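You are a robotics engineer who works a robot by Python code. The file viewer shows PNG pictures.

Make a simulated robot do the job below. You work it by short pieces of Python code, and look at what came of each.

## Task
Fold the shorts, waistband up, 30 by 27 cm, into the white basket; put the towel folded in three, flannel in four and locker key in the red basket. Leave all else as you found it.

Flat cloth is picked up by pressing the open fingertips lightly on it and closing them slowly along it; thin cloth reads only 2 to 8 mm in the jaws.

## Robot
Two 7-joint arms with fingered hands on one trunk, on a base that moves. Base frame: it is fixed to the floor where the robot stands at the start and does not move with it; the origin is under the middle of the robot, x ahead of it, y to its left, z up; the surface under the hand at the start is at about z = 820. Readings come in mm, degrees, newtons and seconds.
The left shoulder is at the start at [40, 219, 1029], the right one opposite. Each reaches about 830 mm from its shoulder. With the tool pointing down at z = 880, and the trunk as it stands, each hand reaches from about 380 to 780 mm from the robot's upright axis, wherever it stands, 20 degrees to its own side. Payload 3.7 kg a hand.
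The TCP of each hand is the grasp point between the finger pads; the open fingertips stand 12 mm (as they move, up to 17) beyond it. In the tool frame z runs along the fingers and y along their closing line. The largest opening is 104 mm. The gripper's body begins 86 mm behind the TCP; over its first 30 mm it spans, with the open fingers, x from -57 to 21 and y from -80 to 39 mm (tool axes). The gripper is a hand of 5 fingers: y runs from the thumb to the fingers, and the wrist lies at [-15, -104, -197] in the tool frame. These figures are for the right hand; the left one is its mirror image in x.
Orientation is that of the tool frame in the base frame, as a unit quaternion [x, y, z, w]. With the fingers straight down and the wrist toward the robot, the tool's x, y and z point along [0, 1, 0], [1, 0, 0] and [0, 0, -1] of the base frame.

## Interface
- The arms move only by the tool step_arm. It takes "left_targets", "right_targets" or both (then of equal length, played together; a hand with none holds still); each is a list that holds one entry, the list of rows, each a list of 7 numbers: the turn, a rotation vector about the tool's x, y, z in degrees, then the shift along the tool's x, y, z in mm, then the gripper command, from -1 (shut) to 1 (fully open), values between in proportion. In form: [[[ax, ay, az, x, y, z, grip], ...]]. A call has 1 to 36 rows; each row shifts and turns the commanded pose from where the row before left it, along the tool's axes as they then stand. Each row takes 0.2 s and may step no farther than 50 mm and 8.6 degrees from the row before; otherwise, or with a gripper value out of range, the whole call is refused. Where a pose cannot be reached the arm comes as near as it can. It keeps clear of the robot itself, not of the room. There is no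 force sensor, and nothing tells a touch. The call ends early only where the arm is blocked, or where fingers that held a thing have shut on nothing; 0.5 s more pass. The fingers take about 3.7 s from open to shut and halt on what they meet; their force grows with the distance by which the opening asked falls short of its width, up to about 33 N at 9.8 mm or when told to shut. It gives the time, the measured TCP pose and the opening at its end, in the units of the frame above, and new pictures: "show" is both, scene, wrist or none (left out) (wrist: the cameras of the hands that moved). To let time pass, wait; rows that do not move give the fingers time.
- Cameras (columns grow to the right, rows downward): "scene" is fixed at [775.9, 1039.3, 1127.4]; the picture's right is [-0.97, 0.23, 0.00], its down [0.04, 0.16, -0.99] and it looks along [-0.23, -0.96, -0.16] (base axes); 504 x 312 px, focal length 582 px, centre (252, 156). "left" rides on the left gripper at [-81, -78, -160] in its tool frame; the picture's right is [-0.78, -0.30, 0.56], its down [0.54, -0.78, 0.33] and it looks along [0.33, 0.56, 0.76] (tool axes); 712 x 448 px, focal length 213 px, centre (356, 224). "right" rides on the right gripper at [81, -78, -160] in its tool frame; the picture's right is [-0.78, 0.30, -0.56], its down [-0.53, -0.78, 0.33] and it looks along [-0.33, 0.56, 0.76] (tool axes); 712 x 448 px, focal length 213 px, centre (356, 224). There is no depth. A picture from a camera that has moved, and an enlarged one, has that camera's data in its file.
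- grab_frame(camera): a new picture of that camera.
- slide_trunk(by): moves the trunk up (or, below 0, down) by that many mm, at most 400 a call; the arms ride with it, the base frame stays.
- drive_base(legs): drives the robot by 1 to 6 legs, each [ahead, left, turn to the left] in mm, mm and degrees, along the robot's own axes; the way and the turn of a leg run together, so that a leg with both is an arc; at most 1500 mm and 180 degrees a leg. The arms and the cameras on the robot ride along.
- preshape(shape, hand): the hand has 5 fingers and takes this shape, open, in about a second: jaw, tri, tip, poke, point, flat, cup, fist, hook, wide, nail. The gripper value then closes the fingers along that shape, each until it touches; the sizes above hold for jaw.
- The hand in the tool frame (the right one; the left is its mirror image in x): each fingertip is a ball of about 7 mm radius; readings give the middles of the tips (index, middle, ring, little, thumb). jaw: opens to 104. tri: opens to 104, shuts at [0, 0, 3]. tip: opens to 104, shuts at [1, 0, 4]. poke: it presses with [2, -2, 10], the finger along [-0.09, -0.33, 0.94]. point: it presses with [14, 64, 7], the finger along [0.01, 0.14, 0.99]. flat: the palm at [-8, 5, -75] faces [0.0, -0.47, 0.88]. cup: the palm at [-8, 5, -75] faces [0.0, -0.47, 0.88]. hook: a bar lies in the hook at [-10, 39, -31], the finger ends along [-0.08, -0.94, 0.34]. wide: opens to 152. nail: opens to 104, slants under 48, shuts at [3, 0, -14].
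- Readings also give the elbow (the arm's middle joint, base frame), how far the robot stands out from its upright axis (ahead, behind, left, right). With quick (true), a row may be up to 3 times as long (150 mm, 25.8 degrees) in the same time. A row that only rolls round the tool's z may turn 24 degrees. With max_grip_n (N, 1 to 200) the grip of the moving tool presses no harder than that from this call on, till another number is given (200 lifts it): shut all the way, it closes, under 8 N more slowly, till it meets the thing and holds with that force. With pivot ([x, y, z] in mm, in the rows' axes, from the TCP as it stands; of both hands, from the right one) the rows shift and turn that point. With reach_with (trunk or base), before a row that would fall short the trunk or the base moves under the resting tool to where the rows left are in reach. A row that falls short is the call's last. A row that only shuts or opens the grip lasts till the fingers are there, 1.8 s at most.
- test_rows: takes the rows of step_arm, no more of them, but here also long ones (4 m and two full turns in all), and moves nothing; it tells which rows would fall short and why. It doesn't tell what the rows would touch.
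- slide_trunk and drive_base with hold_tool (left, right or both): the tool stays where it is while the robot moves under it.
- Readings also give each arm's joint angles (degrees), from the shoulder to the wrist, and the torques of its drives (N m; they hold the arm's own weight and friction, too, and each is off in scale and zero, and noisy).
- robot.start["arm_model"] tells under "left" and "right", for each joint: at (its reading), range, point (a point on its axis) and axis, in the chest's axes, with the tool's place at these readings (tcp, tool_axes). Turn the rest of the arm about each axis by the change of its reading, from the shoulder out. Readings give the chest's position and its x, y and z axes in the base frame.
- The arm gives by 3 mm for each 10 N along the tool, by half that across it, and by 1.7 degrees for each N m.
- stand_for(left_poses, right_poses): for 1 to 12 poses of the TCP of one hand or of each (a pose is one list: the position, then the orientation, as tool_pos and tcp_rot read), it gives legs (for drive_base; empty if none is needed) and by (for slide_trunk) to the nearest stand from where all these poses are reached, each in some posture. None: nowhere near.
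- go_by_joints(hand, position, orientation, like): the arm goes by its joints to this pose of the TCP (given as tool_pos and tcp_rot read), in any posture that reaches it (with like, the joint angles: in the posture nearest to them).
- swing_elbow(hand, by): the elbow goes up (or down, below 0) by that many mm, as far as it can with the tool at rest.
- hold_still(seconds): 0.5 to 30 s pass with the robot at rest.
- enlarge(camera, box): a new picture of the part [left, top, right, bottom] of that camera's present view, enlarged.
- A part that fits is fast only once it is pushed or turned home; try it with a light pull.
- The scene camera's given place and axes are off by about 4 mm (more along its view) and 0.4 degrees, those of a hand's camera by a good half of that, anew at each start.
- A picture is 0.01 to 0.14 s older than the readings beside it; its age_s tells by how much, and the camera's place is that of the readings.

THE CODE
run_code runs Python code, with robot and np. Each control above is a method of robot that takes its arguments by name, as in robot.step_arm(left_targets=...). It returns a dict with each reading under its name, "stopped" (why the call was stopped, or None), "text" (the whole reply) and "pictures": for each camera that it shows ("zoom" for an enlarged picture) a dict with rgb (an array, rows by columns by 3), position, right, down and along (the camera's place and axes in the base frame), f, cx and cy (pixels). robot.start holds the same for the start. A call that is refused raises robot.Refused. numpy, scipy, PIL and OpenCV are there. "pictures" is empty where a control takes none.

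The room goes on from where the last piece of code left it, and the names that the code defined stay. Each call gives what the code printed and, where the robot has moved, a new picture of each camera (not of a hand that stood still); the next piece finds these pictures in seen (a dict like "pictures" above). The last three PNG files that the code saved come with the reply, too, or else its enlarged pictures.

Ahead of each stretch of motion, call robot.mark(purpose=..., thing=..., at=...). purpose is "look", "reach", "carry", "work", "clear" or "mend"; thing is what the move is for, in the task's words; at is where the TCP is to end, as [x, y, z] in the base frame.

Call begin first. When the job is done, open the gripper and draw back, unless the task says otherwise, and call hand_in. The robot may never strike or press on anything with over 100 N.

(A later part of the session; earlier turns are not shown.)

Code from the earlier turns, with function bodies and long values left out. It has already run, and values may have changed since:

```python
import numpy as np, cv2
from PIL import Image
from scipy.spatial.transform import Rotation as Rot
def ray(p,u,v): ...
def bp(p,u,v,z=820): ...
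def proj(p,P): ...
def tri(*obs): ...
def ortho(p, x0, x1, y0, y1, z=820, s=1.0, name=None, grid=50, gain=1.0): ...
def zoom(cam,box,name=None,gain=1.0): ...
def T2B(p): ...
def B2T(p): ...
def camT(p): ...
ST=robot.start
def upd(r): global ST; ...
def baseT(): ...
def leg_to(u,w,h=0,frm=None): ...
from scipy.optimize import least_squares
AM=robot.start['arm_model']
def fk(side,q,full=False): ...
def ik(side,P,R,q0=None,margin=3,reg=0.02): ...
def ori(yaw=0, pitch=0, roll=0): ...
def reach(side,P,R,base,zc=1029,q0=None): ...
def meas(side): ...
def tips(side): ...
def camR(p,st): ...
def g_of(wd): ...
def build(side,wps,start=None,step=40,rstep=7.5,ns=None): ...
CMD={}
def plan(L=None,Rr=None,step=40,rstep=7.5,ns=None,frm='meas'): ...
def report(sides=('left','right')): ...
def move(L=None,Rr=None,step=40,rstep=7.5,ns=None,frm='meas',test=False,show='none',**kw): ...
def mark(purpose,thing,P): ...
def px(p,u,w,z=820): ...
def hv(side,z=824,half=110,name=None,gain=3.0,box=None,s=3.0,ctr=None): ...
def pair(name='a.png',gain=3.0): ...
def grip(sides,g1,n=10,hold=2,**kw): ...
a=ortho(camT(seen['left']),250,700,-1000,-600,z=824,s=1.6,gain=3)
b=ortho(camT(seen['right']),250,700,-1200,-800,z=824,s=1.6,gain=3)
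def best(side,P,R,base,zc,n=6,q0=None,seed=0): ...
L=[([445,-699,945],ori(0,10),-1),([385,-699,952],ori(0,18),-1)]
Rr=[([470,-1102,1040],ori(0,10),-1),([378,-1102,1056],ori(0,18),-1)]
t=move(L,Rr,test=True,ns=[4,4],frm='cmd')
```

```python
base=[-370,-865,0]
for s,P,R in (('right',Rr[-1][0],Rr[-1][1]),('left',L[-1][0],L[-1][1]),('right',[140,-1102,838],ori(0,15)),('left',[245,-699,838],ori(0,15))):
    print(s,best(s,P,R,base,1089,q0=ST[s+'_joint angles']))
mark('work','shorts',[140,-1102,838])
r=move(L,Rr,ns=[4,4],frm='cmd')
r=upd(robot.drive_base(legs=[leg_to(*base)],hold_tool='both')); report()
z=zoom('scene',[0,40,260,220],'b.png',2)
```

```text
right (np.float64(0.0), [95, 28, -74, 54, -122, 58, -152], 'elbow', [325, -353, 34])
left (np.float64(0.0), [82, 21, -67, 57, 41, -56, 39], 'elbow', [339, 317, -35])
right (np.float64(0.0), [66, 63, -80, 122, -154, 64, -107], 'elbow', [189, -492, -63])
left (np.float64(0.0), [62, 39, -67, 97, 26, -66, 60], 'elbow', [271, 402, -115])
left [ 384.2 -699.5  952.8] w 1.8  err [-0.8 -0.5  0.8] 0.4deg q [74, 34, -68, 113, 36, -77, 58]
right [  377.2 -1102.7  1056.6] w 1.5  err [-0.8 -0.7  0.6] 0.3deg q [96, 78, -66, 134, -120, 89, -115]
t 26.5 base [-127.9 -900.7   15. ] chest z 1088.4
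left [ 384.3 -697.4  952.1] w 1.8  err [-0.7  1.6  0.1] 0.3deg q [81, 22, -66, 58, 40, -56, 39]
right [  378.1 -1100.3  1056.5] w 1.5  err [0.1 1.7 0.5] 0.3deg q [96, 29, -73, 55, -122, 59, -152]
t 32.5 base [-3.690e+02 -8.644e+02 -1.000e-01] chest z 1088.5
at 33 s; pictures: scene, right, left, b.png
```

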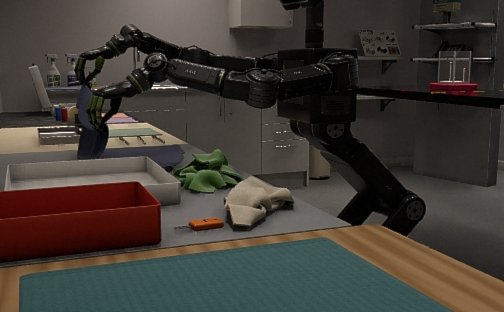

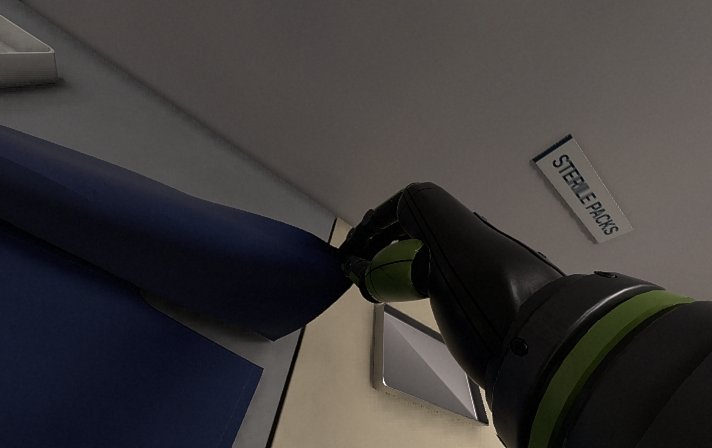

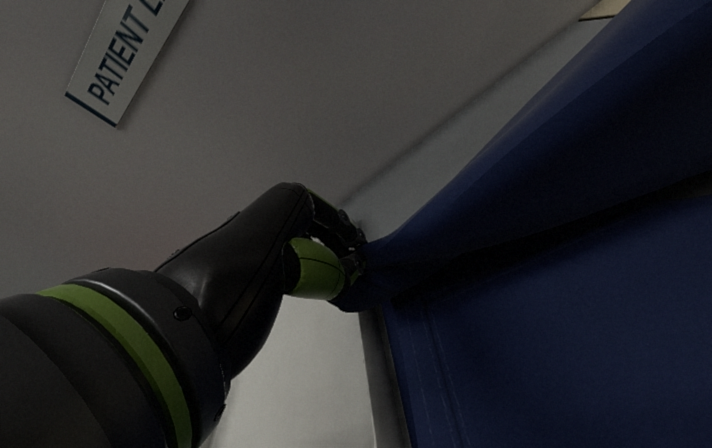

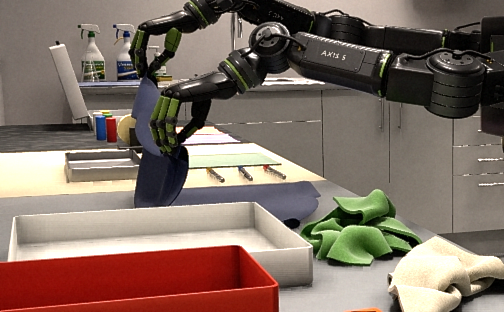

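```python
L=[([330,-699,938],ori(0,18),-1),([272,-699,890],ori(0,16),-1)]
Rr=[([285,-1102,1030],ori(0,18),-1),([185,-1102,935],ori(0,16),-1)]
t=move(L,Rr,test=True,ns=[4,6])
if 'fall short' not in t:
    r=move(L,Rr,ns=[4,6])
    a=ortho(camT(zoom('left',[250,100,712,448])),20,450,-1000,-580,z=824,s=1.6,gain=3)
    b=ortho(camT(zoom('right',[0,100,462,448])),20,450,-1200,-780,z=824,s=1.6,gain=3)
    Image.fromarray(np.hstack([a,b])).save('a.png')
    z=zoom('scene',[60,90,280,220],'b.png',2)
```

```text
10 rows: every row is in reach
left fingertips at the last pose, as now bent (base frame): [[720.0, -607.0, 888.0], [715.0, -589.0, 889.0], [708.0, -575.0, 890.0], [704.0, -559.0, 903.0], [711.0, -601.0, 892.0]]
right fingertips at the last pose, as now bent (base frame): [[689.0, -1006.0, 934.0], [684.0, -1025.0, 935.0], [682.0, -1040.0, 934.0], [683.0, -1056.0, 948.0], [676.0, -1012.0, 935.0]]
left [ 271.7 -698.8  889. ] w 1.8  err [-0.3  0.2 -1. ] 0.4deg q [70, 37, -68, 93, 31, -68, 57]
right [  184.4 -1102.7   935.3] w 1.5  err [-0.6 -0.7  0.3] 0.2deg q [80, 59, -76, 116, -138, 68, -118]
t 35.8 base [-3.690e+02 -8.645e+02 -1.000e-01] chest z 1088.0
at 36 s; pictures: scene, right, left, a.png, b.png
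```

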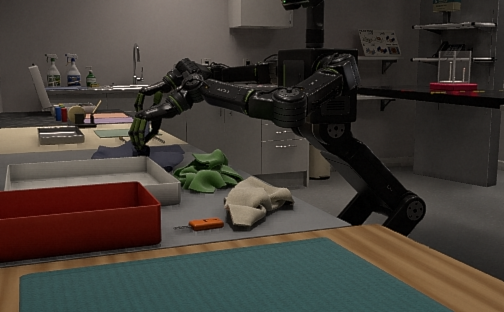

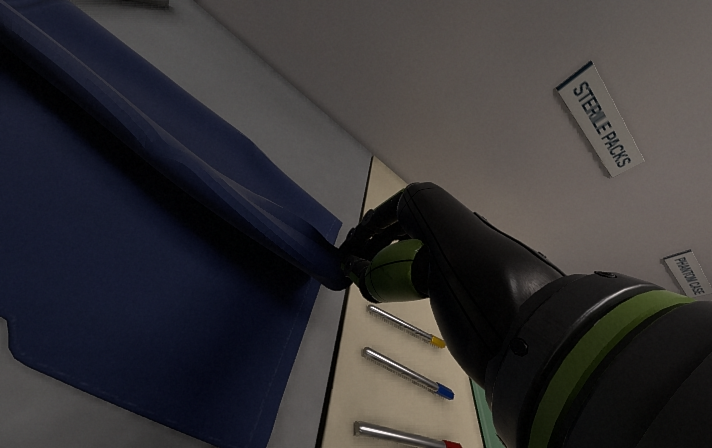

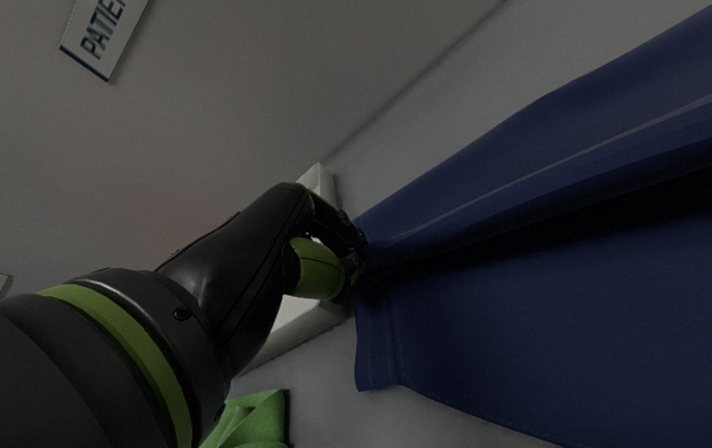

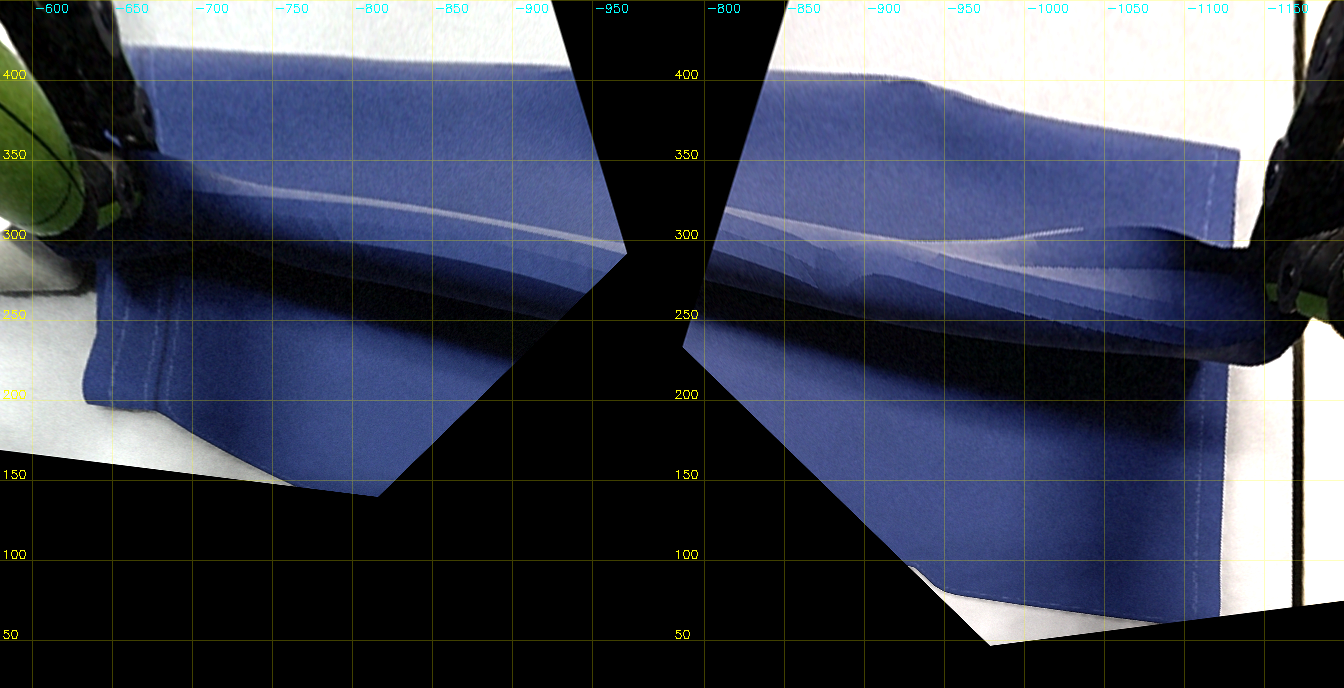

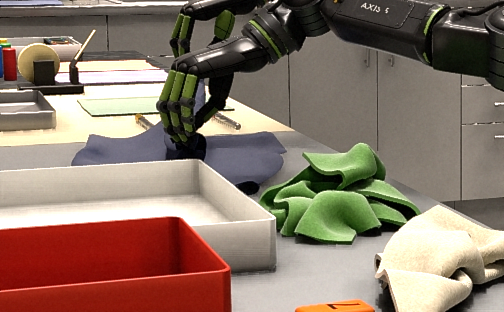

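```python
L=[([248,-697,862],ori(0,15),-1),([236,-696,843],ori(0,14),-1)]
Rr=[([132,-1099,872],ori(0,15),-1),([110,-1097,843],ori(0,14),-1)]
t=move(L,Rr,test=True,ns=[4,3],frm='cmd')
if 'fall short' not in t:
    r=move(L,Rr,ns=[4,3],frm='cmd')
    a=ortho(camT(zoom('left',[250,100,712,448])),20,450,-1000,-580,z=826,s=1.6,gain=3)
    b=ortho(camT(zoom('right',[0,100,462,448])),20,450,-1200,-780,z=826,s=1.6,gain=3)
    Image.fromarray(np.hstack([a,b])).save('a.png')
    _=pair('b.png')
```

```text
7 rows: every row is in reach
left fingertips at the last pose, as now bent (base frame): [[684.0, -609.0, 840.0], [679.0, -591.0, 842.0], [672.0, -577.0, 842.0], [668.0, -561.0, 856.0], [675.0, -603.0, 844.0]]
right fingertips at the last pose, as now bent (base frame): [[614.0, -1011.0, 841.0], [609.0, -1030.0, 842.0], [607.0, -1045.0, 842.0], [609.0, -1061.0, 856.0], [601.0, -1016.0, 843.0]]
left [ 235.4 -696.6  842.3] w 1.8  err [-0.6 -0.6 -0.7] 0.1deg q [64, 40, -69, 99, 28, -68, 61]
right [  109.4 -1096.6   844.1] w 1.5  err [-0.6  0.4  1.1] 0.4deg q [67, 66, -81, 129, -154, 67, -105]
t 38.2 base [-3.690e+02 -8.645e+02 -1.000e-01] chest z 1088.0
at 38 s; pictures: scene, right, left, a.png, b.png
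```

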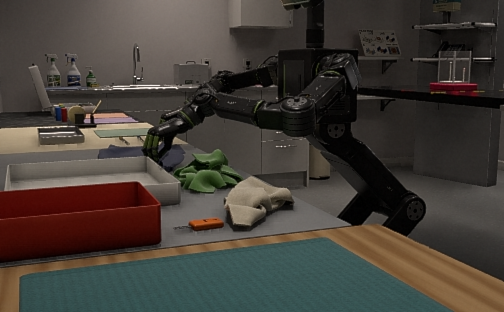

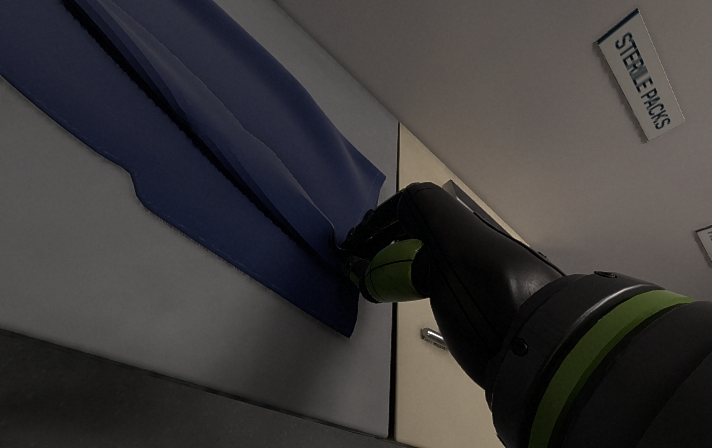

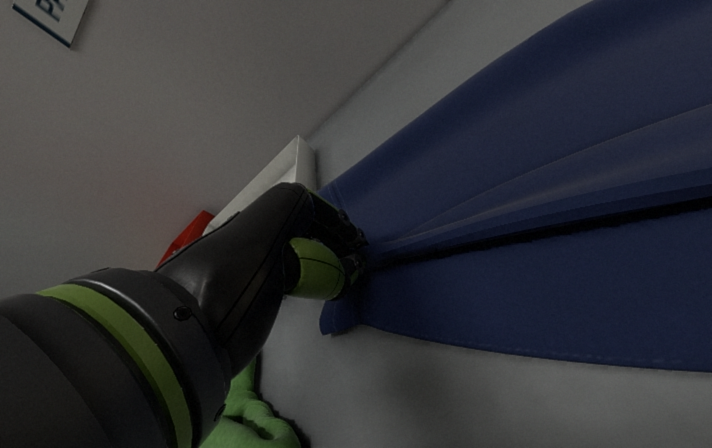

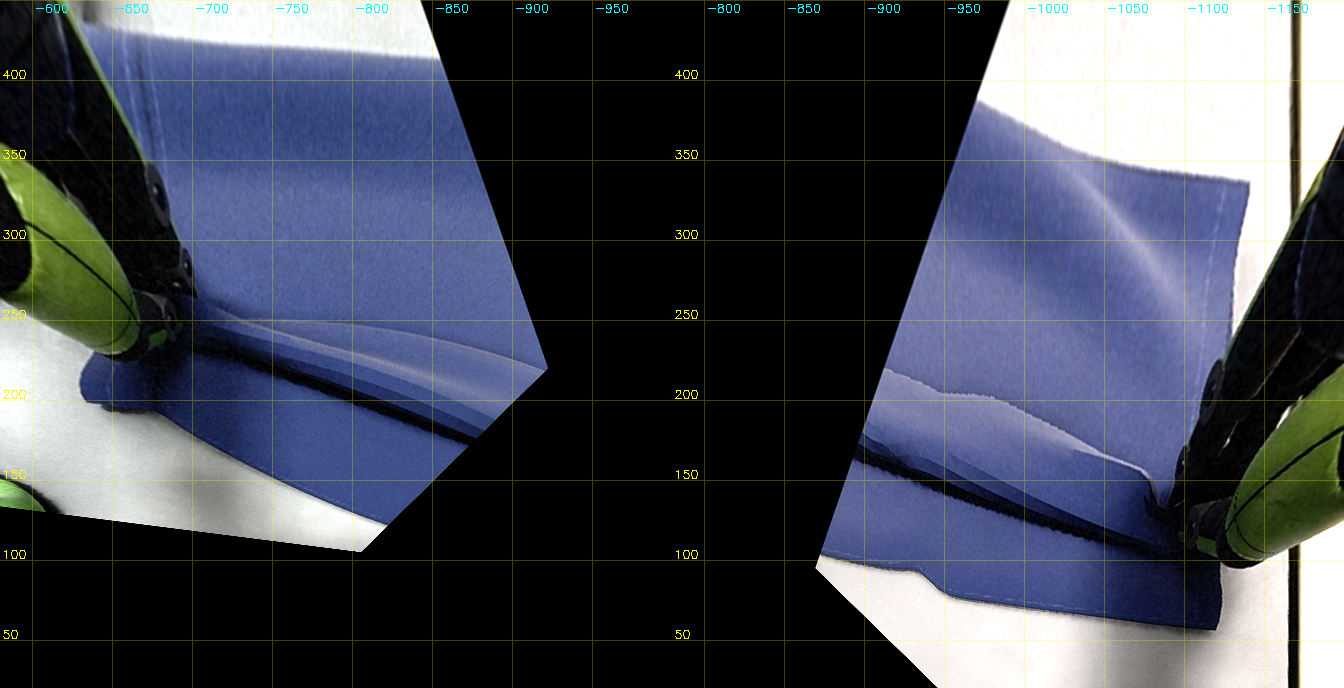

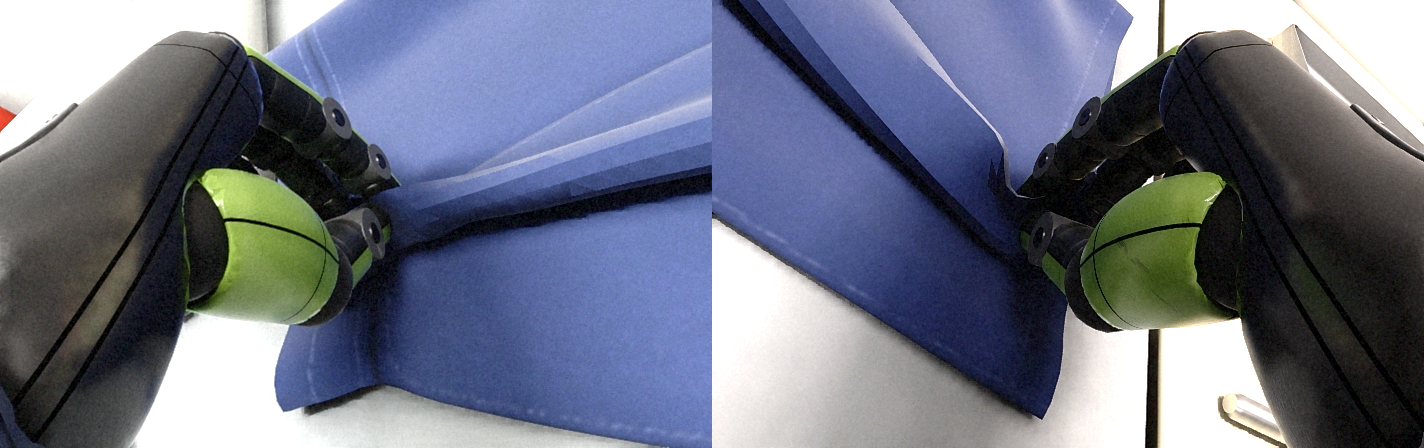

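```python
def openrows(sides,g1,n=8,shift=(0,0,0)):
    a={}
    for s in sides:
        P,R=CMD[s]; a[s]=[(P+np.array(shift,float),R,g1)]
    return move(a.get('left'),a.get('right'),ns=[n],frm='cmd')
mark('clear','shorts',[110,-1097,850])
r=openrows(('left','right'),g_of(44),n=8,shift=(-6,0,3))
def both(x0=20,x1=450,z=826,name='a.png',lw=(-1000,-580),rw=(-1200,-780),s=1.6,gain=3):
    a=ortho(camT(zoom('left',[250,100,712,448])),x0,x1,*lw,z=z,s=s,gain=gain)
    b=ortho(camT(zoom('right',[0,100,462,448])),x0,x1,*rw,z=z,s=s,gain=gain)
    Image.fromarray(np.hstack([a,b])).save(name)
both(); _=pair('b.png')
```

```text
left [ 229.6 -696.3  845.2] w 42.8  err [-0.4 -0.3 -0.8] 0.1deg q [64, 40, -68, 101, 28, -69, 61]
right [  104.5 -1096.9   845.7] w 42.2  err [ 0.5  0.1 -0.3] 0.3deg q [67, 66, -81, 130, -154, 67, -105]
t 41.9 base [-3.690e+02 -8.645e+02 -1.000e-01] chest z 1088.0
at 42 s; pictures: scene, right, left, a.png, b.png
```

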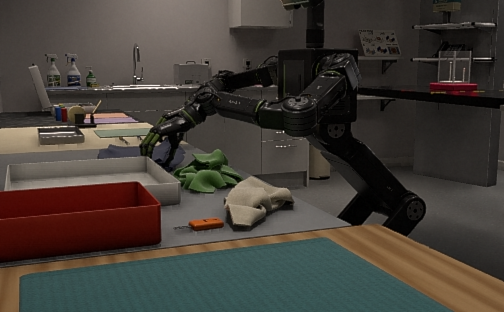

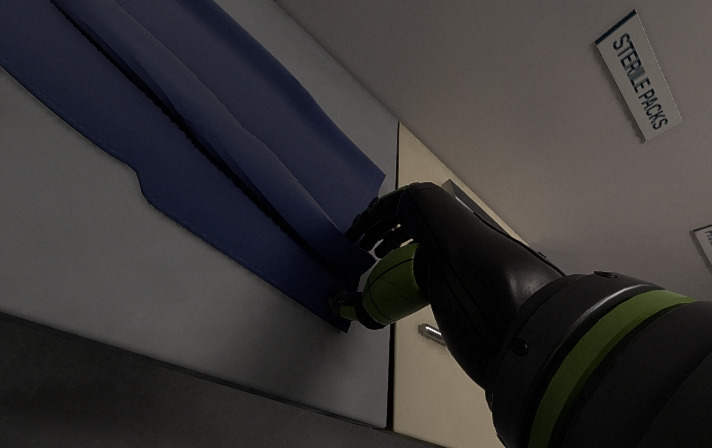

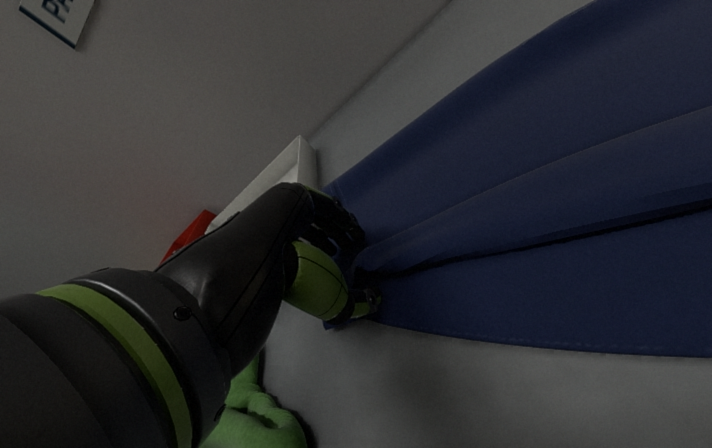

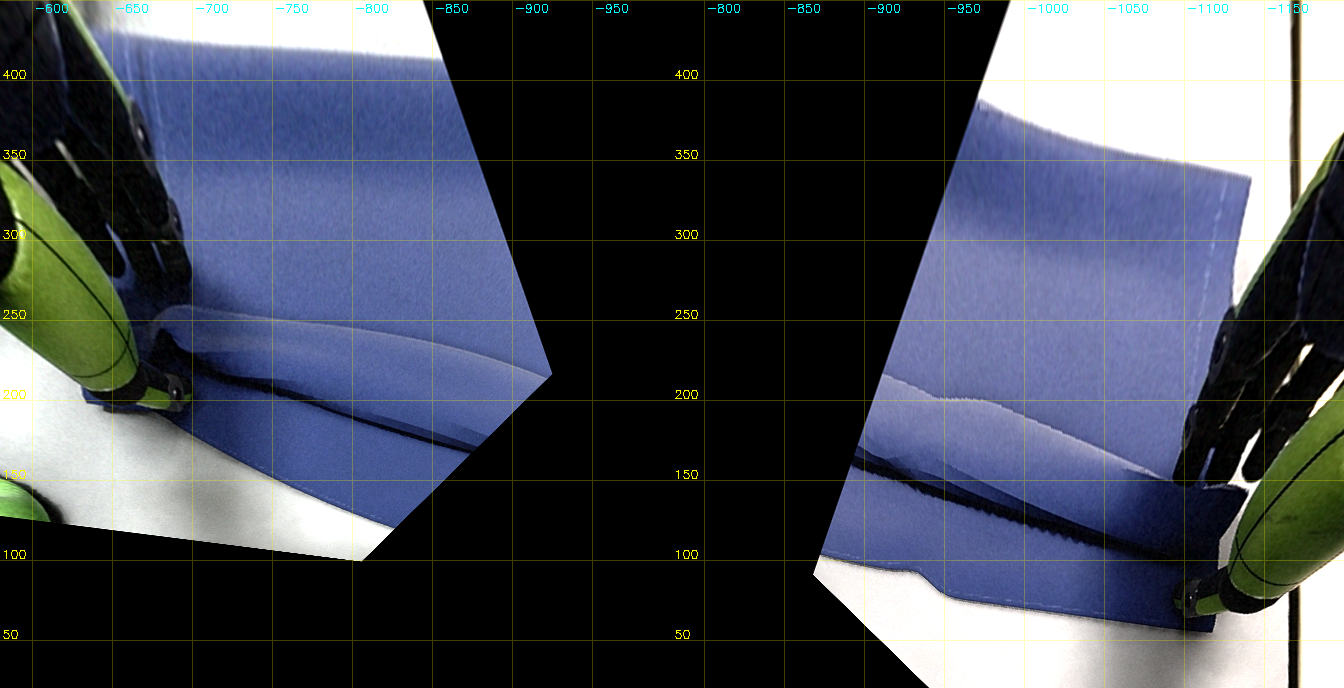

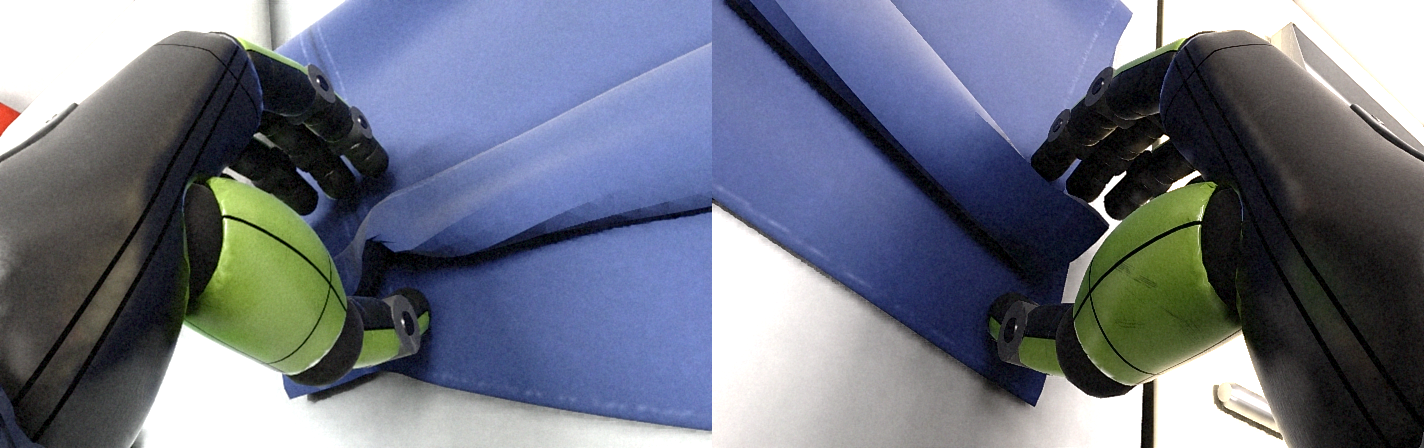

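```python
g=g_of(54); Rk=ori(0,-15); zt=850
L=[([232,-720,872],ori(0,3),g),([232,-785,868],Rk,g),([222,-790,zt-1],Rk,g),([95,-783,zt-1],Rk,g),([75,-783,905],ori(0,-8),g)]
Rr=[([120,-1085,872],ori(0,3),g),([168,-1020,868],Rk,g),([162,-1015,zt],Rk,g),([28,-1012,zt],Rk,g),([25,-1012,905],ori(0,-8),g)]
t=move(L,Rr,test=True,ns=[2,3,3,10,3],frm='cmd')
if 'fall short' not in t:
    mark('work','shorts',Rr[3][0])
    r=move(L,Rr,ns=[2,3,3,10,3],frm='cmd')
    both(x0=0,x1=480,lw=(-1050,-580),rw=(-1200,-730),s=1.4)
```

```text
21 rows: every row is in reach
left fingertips at the last pose, as now bent (base frame): [[553.0, -714.0, 896.0], [551.0, -697.0, 896.0], [550.0, -680.0, 899.0], [551.0, -666.0, 912.0], [494.0, -715.0, 905.0]]
right fingertips at the last pose, as now bent (base frame): [[533.0, -936.0, 896.0], [535.0, -952.0, 896.0], [538.0, -969.0, 899.0], [543.0, -983.0, 912.0], [476.0, -949.0, 905.0]]
left [  74.3 -783.6  903.8] w 53.0  err [-0.7 -0.6 -1.2] 0.2deg q [75, 31, -68, 118, 55, -103, 75]
right [   24.9 -1011.7   904. ] w 53.0  err [-0.1  0.3 -1. ] 0.2deg q [84, 49, -77, 132, -116, 94, -101]
t 46.7 base [-3.690e+02 -8.645e+02 -1.000e-01] chest z 1088.1
at 47 s; pictures: scene, right, left, a.png
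```

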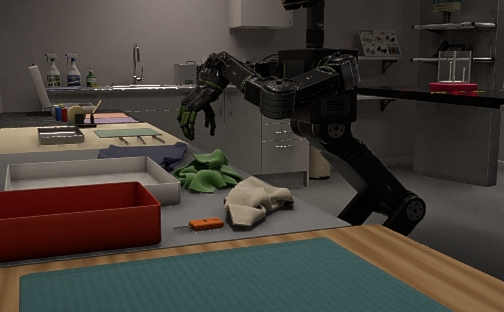

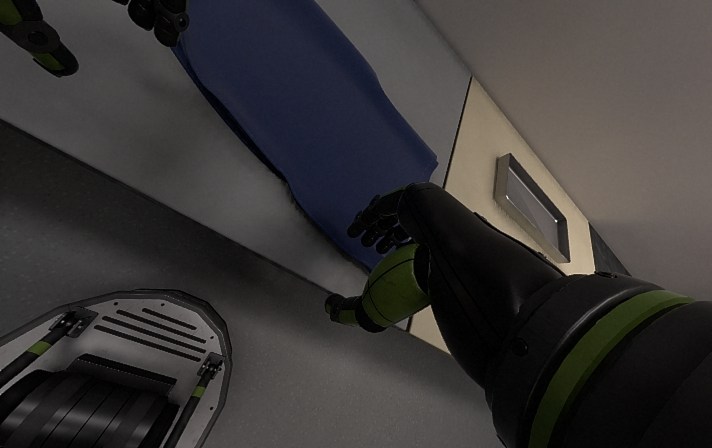

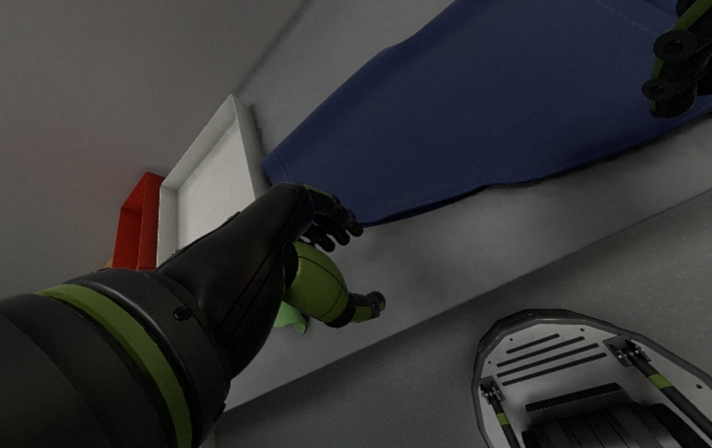

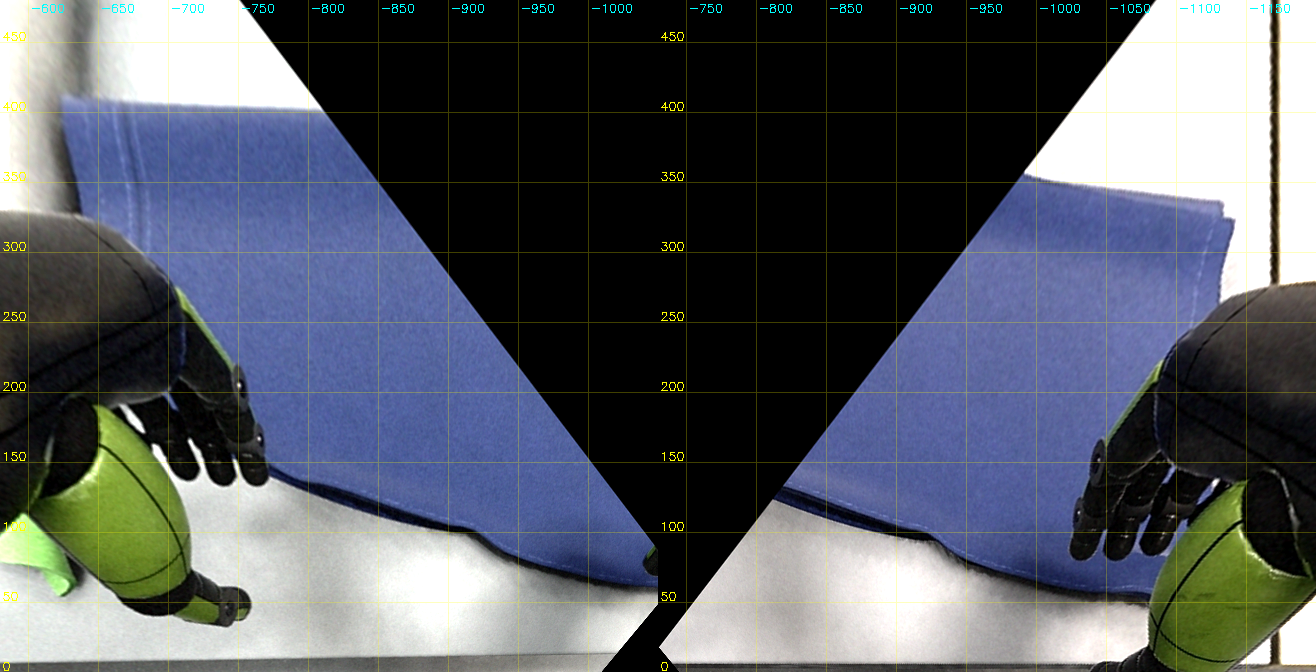

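```python
S4=dict(seen)
a=ortho(camT(zoom('left',[230,0,712,303])),0,480,-1200,-580,z=828,s=1.6,gain=2.6,name='a.png')
b=ortho(camT(zoom('right',[60,0,542,303])),0,480,-1200,-580,z=828,s=1.6,gain=2.6,name='b.png')
z=zoom('scene',[60,110,260,200],'c.png',2.5)
```

```text
at 47 s; pictures: a.png, b.png, c.png
```

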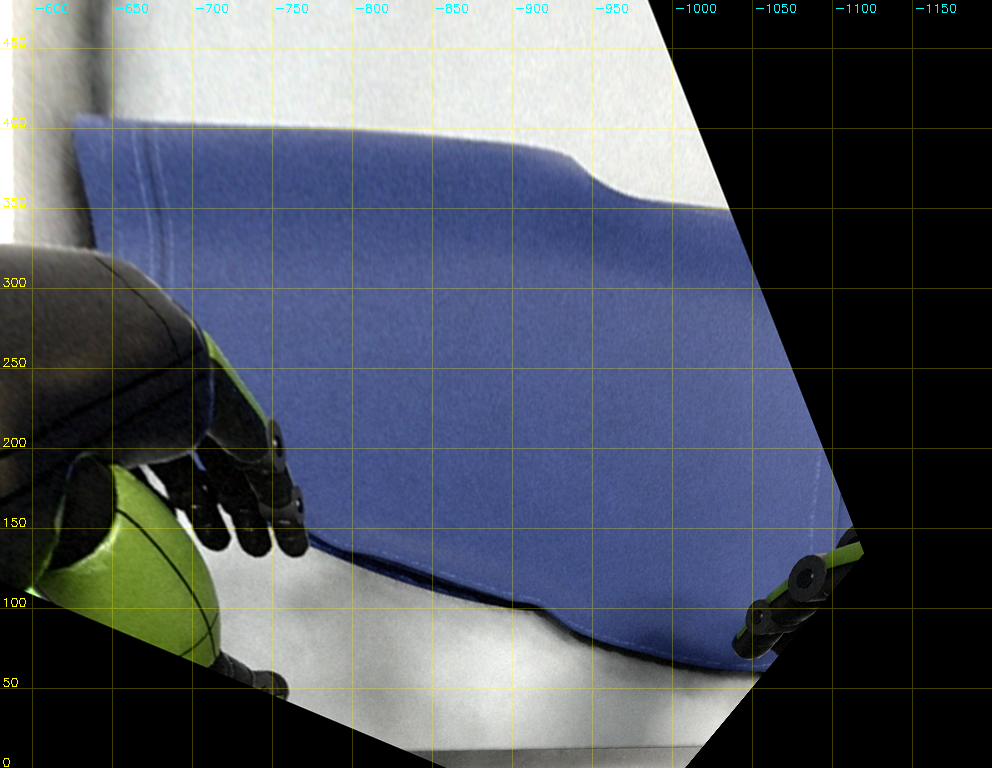

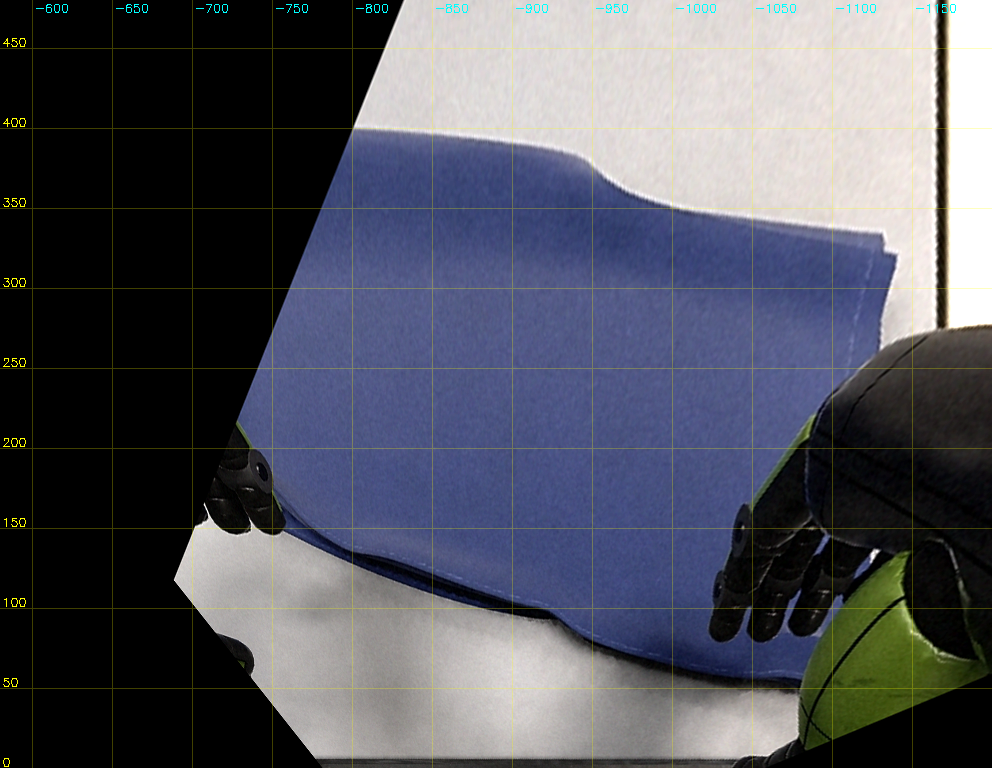

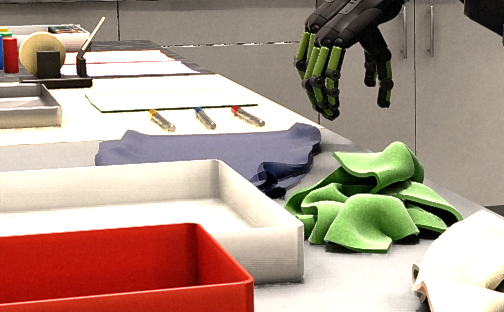

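```python
OUT=np.array([(392,-640),(388,-800),(382,-900),(375,-940),(355,-965),(345,-1000),(333,-1130),(55,-1120),(53,-1080),(60,-1000),(78,-945),(95,-925),(103,-870),(127,-800),(158,-740),(193,-680),(197,-638)],float)
D=np.vstack([np.linspace(OUT[i],OUT[(i+1)%len(OUT)],30) for i in range(len(OUT))])
def folded(w0,ang,loss=6):
    a=np.radians(ang); d=np.array([np.cos(a),np.sin(a)]); n=np.array([-d[1],d[0]]); c=np.array([240,w0])
    x=(D-c)@d; y=(D-c)@n
    return np.stack([x,np.maximum(np.abs(y)-loss,0)],1),y>0
for ang in (0,3,6,9,12):
    for w0 in (-850,-865,-880,-895,-910):
        F,top=folded(w0,ang); rc=cv2.minAreaRect(F.astype(np.float32)); 
        print(ang,w0,'box',np.round(np.ptp(F,axis=0)),'min',np.round(rc[1]),round(rc[2]),'waist/leg len',round(F[top,1].max()),round(F[~top,1].max()),'fill',round(cv2.contourArea(cv2.convexHull(F.astype(np.float32)))/np.prod(rc[1]),2))
```

```text
0 -850 box [339. 274.] min [339. 274.] 0 waist/leg len 206 274 fill 0.91
0 -865 box [339. 259.] min [339. 259.] 0 waist/leg len 221 259 fill 0.92
0 -880 box [339. 244.] min [339. 244.] 0 waist/leg len 236 244 fill 0.93
0 -895 box [339. 251.] min [339. 251.] 0 waist/leg len 251 229 fill 0.93
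0 -910 box [339. 266.] min [339. 266.] 0 waist/leg len 266 214 fill 0.91
3 -850 box [362. 278.] min [362. 278.] 0 waist/leg len 208 278 fill 0.86
3 -865 box [362. 264.] min [362. 264.] 0 waist/leg len 223 264 fill 0.87
3 -880 box [362. 249.] min [362. 249.] 0 waist/leg len 238 249 fill 0.89
3 -895 box [362. 253.] min [362. 253.] 0 waist/leg len 253 234 fill 0.89
3 -910 box [362. 268.] min [362. 268.] 0 waist/leg len 268 219 fill 0.87
6 -850 box [385. 282.] min [385. 282.] 0 waist/leg len 209 282 fill 0.82
6 -865 box [385. 267.] min [385. 267.] 0 waist/leg len 224 267 fill 0.83
6 -880 box [385. 252.] min [385. 252.] 0 waist/leg len 239 252 fill 0.85
6 -895 box [385. 254.] min [385. 254.] 0 waist/leg len 254 237 fill 0.85
6 -910 box [385. 269.] min [385. 269.] 0 waist/leg len 269 223 fill 0.83
9 -850 box [408. 285.] min [408. 285.] 0 waist/leg len 210 285 fill 0.79
9 -865 box [408. 270.] min [408. 270.] 0 waist/leg len 225 270 fill 0.8
9 -880 box [408. 255.] min [408. 255.] 0 waist/leg len 240 255 fill 0.81
9 -895 box [408. 255.] min [408. 255.] 0 waist/leg len 255 241 fill 0.82
9 -910 box [408. 269.] min [408. 269.] 0 waist/leg len 269 226 fill 0.8
12 -850 box [429. 287.] min [429. 287.] 0 waist/leg len 210 287 fill 0.76
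12 -865 box [429. 273.] min [429. 273.] 0 waist/leg len 225 273 fill 0.77
12 -880 box [429. 258.] min [429. 258.] 0 waist/leg len 240 258 fill 0.78
12 -895 box [429. 254.] min [429. 254.] 0 waist/leg len 254 243 fill 0.79
12 -910 box [429. 269.] min [429. 269.] 0 waist/leg len 269 229 fill 0.77
at 47 s; pictures: none, as the robot has not moved
```

```python
for ang in (-2,-4,-5,-6,-7,-8,-10):
    for w0 in (-850,-860,-870,-900,-910):
        F,top=folded(w0,ang); rc=cv2.minAreaRect(F.astype(np.float32)); 
        print(ang,w0,'box',np.round(np.ptp(F,axis=0)),'min',np.round(rc[1]),round(rc[2]),'waist/leg len',round(F[top,1].max()),round(F[~top,1].max()),'fill',round(cv2.contourArea(cv2.convexHull(F.astype(np.float32)))/np.prod(rc[1]),2))
im=np.full((420,1300,3),255,np.uint8)
for k,(w0,ang) in enumerate([(-855,-6),(-910,-6),(-860,-3)]):
    F,top=folded(w0,ang)
    for f,t in zip(F,top): cv2.circle(im,(int(220+k*420+f[0]),int(50+f[1])),1,(255,0,0) if t else (0,0,255),-1)
Image.fromarray(im).save('a.png')
```

```text
-2 -850 box [325. 271.] min [325. 271.] 0 waist/leg len 209 271 fill 0.94
-2 -860 box [325. 261.] min [325. 261.] 0 waist/leg len 219 261 fill 0.94
-2 -870 box [325. 251.] min [325. 251.] 0 waist/leg len 229 251 fill 0.95
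-2 -900 box [325. 259.] min [324. 259.] 1 waist/leg len 259 221 fill 0.93
-2 -910 box [325. 269.] min [324. 269.] 1 waist/leg len 269 211 fill 0.92
-4 -850 box [316. 276.] min [316. 276.] 0 waist/leg len 214 276 fill 0.92
-4 -860 box [316. 266.] min [316. 266.] 0 waist/leg len 224 266 fill 0.93
-4 -870 box [316. 256.] min [316. 256.] 0 waist/leg len 234 256 fill 0.93
-4 -900 box [316. 264.] min [313. 264.] 3 waist/leg len 264 226 fill 0.93
-4 -910 box [316. 274.] min [314. 274.] 1 waist/leg len 274 216 fill 0.92
-5 -850 box [312. 279.] min [312. 279.] 0 waist/leg len 216 279 fill 0.91
-5 -860 box [312. 269.] min [312. 269.] 0 waist/leg len 226 269 fill 0.92
-5 -870 box [312. 259.] min [312. 259.] 0 waist/leg len 236 259 fill 0.92
-5 -900 box [312. 266.] min [309. 266.] 4 waist/leg len 266 229 fill 0.92
-5 -910 box [312. 276.] min [310. 276.] 2 waist/leg len 276 219 fill 0.91
-6 -850 box [310. 282.] min [310. 282.] 0 waist/leg len 219 282 fill 0.9
-6 -860 box [310. 272.] min [310. 272.] 0 waist/leg len 229 272 fill 0.9
-6 -870 box [310. 262.] min [310. 262.] 0 waist/leg len 239 262 fill 0.91
-6 -900 box [310. 268.] min [304. 269.] 5 waist/leg len 268 232 fill 0.92
-6 -910 box [310. 278.] min [306. 279.] 5 waist/leg len 278 222 fill 0.91
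-7 -850 box [307. 285.] min [285. 307.] 90 waist/leg len 221 285 fill 0.9
-7 -860 box [307. 275.] min [275. 307.] 90 waist/leg len 231 275 fill 0.9
-7 -870 box [307. 265.] min [265. 307.] 90 waist/leg len 241 265 fill 0.9
-7 -900 box [307. 271.] min [299. 271.] 6 waist/leg len 271 235 fill 0.91
-7 -910 box [307. 281.] min [301. 281.] 6 waist/leg len 281 225 fill 0.9
-8 -850 box [305. 287.] min [287. 305.] 90 waist/leg len 223 287 fill 0.89
-8 -860 box [305. 277.] min [277. 305.] 90 waist/leg len 233 277 fill 0.89
-8 -870 box [305. 267.] min [305. 267.] 0 waist/leg len 243 267 fill 0.9
-8 -900 box [305. 273.] min [295. 274.] 5 waist/leg len 273 238 fill 0.91
-8 -910 box [305. 283.] min [297. 284.] 6 waist/leg len 283 228 fill 0.9
-10 -850 box [300. 292.] min [292. 300.] 90 waist/leg len 227 292 fill 0.89
-10 -860 box [300. 282.] min [282. 300.] 90 waist/leg len 237 282 fill 0.89
-10 -870 box [300. 272.] min [300. 272.] 0 waist/leg len 247 272 fill 0.91
-10 -900 box [300. 276.] min [295. 278.] 3 waist/leg len 276 243 fill 0.9
-10 -910 box [300. 286.] min [295. 288.] 3 waist/leg len 286 233 fill 0.88
at 47 s; pictures: a.png
```

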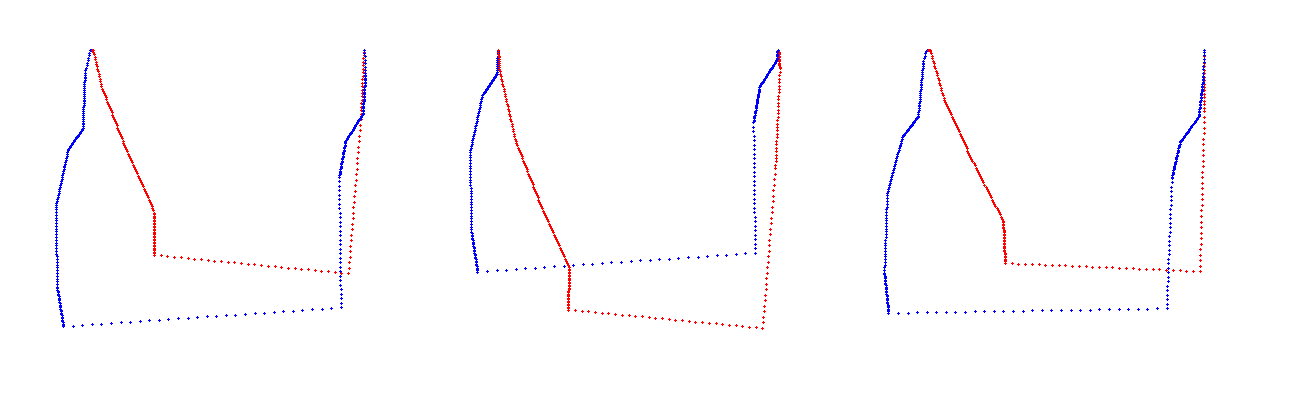

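```python
def margin(side,q):
    r=np.array(AM[side]['range']); return np.minimum(np.array(q)-r[:,0],r[:,1]-np.array(q))
def ikc(side,P,R,base,zc,q0=None):
    m=AM[side]; rg=np.array(m['range']); lo,hi=rg[:,0]+2,rg[:,1]-2
    Rb=Rot.from_euler('z',base[2],degrees=True).as_matrix(); Pc=Rb.T@(np.array(P,float)-[base[0]+1.5,base[1],zc]); Rc=Rb.T@R
    q0=np.clip(np.array(robot.start[side+'_joint angles'] if q0 is None else q0,float),lo+1,hi-1)
    def f(q):
        p,r=fk(side,q); mg=np.minimum(q-rg[:,0],rg[:,1]-q)
        return np.r_[p-Pc,np.degrees(Rot.from_matrix(r@Rc.T).as_rotvec())*3,0.01*(q-q0),0.08*np.maximum(0,22-mg)]
    s=least_squares(f,q0,bounds=(lo,hi),max_nfev=80); e=f(s.x); el=fk(side,s.x,True)[2][3]
    return 'err %.0f mg %.0f q %s elbow z %.0f'%(np.linalg.norm(e[:6]),margin(side,s.x).min(),np.round(s.x).astype(int).tolist(),el[2]+zc)
PL=np.array([352,-879,836.]);PR=np.array([138,-852,836.]); RL=ori(-104);RR=ori(-90)
for base in ([-240,-580,-55],[-220,-520,-60],[-200,-480,-65],[-260,-560,-45],[-200,-450,-60]):
    print(base)
    for z,zc in ((836,1089),(1180,1229)):
        print('   L',ikc('left',[*PL[:2],z],RL,base,zc),'| R',ikc('right',[*PR[:2],z],RR,base,zc))
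print('basket')
for base in ([-140,-440,0],[-170,-440,0]):
  for u,z,zc in ((310,1170,1229),(310,1110,1229),(560,845,1229),(560,845,1150),(560,845,1089),(310,1110,1089)):
    print(base,u,z,zc,'L',ikc('left',[u,-332,z],ori(-7),base,zc),'| R',ikc('right',[u,-547,z],ori(7),base,zc))
```

```text
[-240, -580, -55]
   L err 0 mg 45 q [60, 48, -48, 70, 88, -70, -39] elbow z 992 | R err 0 mg 2 q [91, -21, -102, 70, -115, 101, -54] elbow z 1090
   L err 0 mg 22 q [85, 44, -46, 63, 88, -93, -32] elbow z 1224 | R err 0 mg 2 q [122, -21, -98, 64, -87, 103, -67] elbow z 1383
[-220, -520, -60]
   L err 0 mg 47 q [62, 47, -50, 68, 85, -68, -34] elbow z 994 | R err 0 mg 5 q [90, -18, -101, 70, -119, 97, -62] elbow z 1086
   L err 0 mg 25 q [86, 43, -48, 61, 85, -90, -28] elbow z 1227 | R err 0 mg 5 q [122, -18, -101, 64, -89, 98, -74] elbow z 1384
[-200, -480, -65]
   L err 0 mg 49 q [61, 50, -51, 70, 85, -66, -29] elbow z 997 | R err 0 mg 6 q [87, -17, -98, 69, -125, 96, -69] elbow z 1072
   L err 0 mg 26 q [86, 45, -48, 63, 84, -89, -24] elbow z 1227 | R err 0 mg 5 q [119, -18, -98, 62, -94, 97, -79] elbow z 1372
[-260, -560, -45]
   L err 0 mg 38 q [72, 23, -50, 40, 83, -73, -53] elbow z 1011 | R err 0 mg 12 q [95, -11, -108, 74, -108, 97, -50] elbow z 1112
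   L err 0 mg 25 q [96, 18, -49, 27, 82, -90, -50] elbow z 1274 | R err 0 mg 11 q [126, -12, -109, 67, -80, 98, -65] elbow z 1403
[-200, -450, -60]
   L err 0 mg 48 q [68, 35, -52, 54, 81, -67, -35] elbow z 1000 | R err 0 mg 14 q [88, -9, -99, 71, -124, 95, -69] elbow z 1076
   L err 0 mg 28 q [91, 30, -51, 46, 81, -87, -31] elbow z 1248 | R err 0 mg 13 q [118, -10, -101, 65, -94, 96, -80] elbow z 1374
basket
[-140, -440, 0] 310 1170 1229 L err 0 mg 21 q [100, 40, -74, 118, 73, -94, 68] elbow z 1281 | R err 0 mg 22 q [101, 40, -75, 118, -107, 93, -111] elbow z 1284
[-140, -440, 0] 310 1110 1229 L err 0 mg 21 q [88, 41, -72, 123, 63, -94, 70] elbow z 1229 | R err 0 mg 21 q [91, 41, -75, 123, -116, 92, -109] elbow z 1238
[-140, -440, 0] 560 845 1229 L err 0 mg 31 q [67, 8, -73, 34, 50, -44, 27] elbow z 1110 | R err 0 mg 22 q [70, 8, -84, 34, -122, 41, -150] elbow z 1122
[-140, -440, 0] 560 845 1150 L err 0 mg 36 q [72, 13, -72, 47, 50, -55, 31] elbow z 1060 | R err 0 mg 26 q [76, 14, -83, 47, -122, 51, -146] elbow z 1079
[-140, -440, 0] 560 845 1089 L err 0 mg 38 q [77, 15, -70, 52, 52, -62, 31] elbow z 1026 | R err 0 mg 26 q [81, 16, -81, 52, -120, 58, -146] elbow z 1046
[-140, -440, 0] 310 1110 1089 L err 0 mg 21 q [115, 38, -77, 109, 84, -94, 64] elbow z 1204 | R err 0 mg 21 q [116, 38, -78, 109, -95, 94, -116] elbow z 1206
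[-170, -440, 0] 310 1170 1229 L err 0 mg 21 q [97, 38, -72, 112, 70, -94, 63] elbow z 1269 | R err 0 mg 22 q [98, 38, -73, 112, -110, 93, -116] elbow z 1272
[-170, -440, 0] 310 1110 1229 L err 0 mg 22 q [85, 39, -69, 116, 60, -93, 64] elbow z 1215 | R err 0 mg 26 q [91, 40, -75, 116, -117, 89, -114] elbow z 1237
[-170, -440, 0] 560 845 1229 L err 9 mg 6 q [70, -4, -60, 8, 51, -36, 8] elbow z 1131 | R err 9 mg 2 q [72, -4, -92, 8, -99, 34, -170] elbow z 1131
[-170, -440, 0] 560 845 1150 L err 0 mg 23 q [75, 3, -70, 25, 56, -49, 18] elbow z 1077 | R err 0 mg 13 q [81, 4, -95, 25, -101, 44, -159] elbow z 1097
[-170, -440, 0] 560 845 1089 L err 0 mg 30 q [80, 7, -69, 33, 56, -57, 21] elbow z 1040 | R err 0 mg 16 q [86, 8, -93, 33, -104, 50, -156] elbow z 1068
[-170, -440, 0] 310 1110 1089 L err 0 mg 21 q [112, 36, -76, 103, 81, -94, 59] elbow z 1194 | R err 0 mg 21 q [112, 36, -77, 103, -98, 94, -120] elbow z 1196
at 47 s; pictures: none, as the robot has not moved
```

```python
base=[-232,-475,-53]
print('L',ikc('left',PL,RL,base,1089),'| R',ikc('right',PR,RR,base,1089))
mark('reach','shorts',PL)
r=upd(robot.drive_base(legs=[leg_to(*base)])); CMD.clear(); report()
g=g_of(70)
L=[([335,-870,900],RL,g),([350,-879,872],RL,g)]
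Rr=[([118,-853,900],RR,g),([138,-852,872],RR,g)]
t=move(L,Rr,test=True,ns=[9,3])
if 'fall short' not in t:
    r=move(L,Rr,ns=[9,3])
    a=hv('left',z=828);b=hv('right',z=828); h=min(a.shape[0],b.shape[0])
    Image.fromarray(np.hstack([a[:h],b[:h]])).save('a.png')
```

```text
L err 0 mg 35 q [73, 23, -51, 37, 81, -70, -48] elbow z 1016 | R err 0 mg 16 q [90, -7, -102, 71, -119, 95, -63] elbow z 1088
left [  96.7 -774.2  903.8] w 53.0  q [75, 31, -68, 117, 55, -102, 75]
right [-114.4 -874.   903.7] w 53.0  q [84, 50, -77, 132, -116, 94, -101]
t 49.6 base [-234.5 -469.   -52.4] chest z 1087.9
12 rows: every row is in reach
left fingertips at the last pose, as now bent (base frame): [[801.0, -802.0, 868.0], [818.0, -804.0, 868.0], [834.0, -807.0, 871.0], [848.0, -809.0, 884.0], [814.0, -734.0, 869.0]]
right fingertips at the last pose, as now bent (base frame): [[607.0, -804.0, 868.0], [590.0, -806.0, 868.0], [573.0, -808.0, 871.0], [559.0, -813.0, 884.0], [591.0, -736.0, 869.0]]
left [ 350.6 -878.9  871.5] w 70.0  err [ 0.6  0.1 -0.5] 0.2deg q [79, 23, -57, 35, 86, -71, -47]
right [ 138.  -852.4  871.5] w 70.8  err [-0.  -0.4 -0.5] 0.4deg q [92, -6, -97, 71, -119, 100, -66]
t 53.2 base [-234.5 -468.9  -52.4] chest z 1087.5
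at 53 s; pictures: scene, right, left, a.png
```

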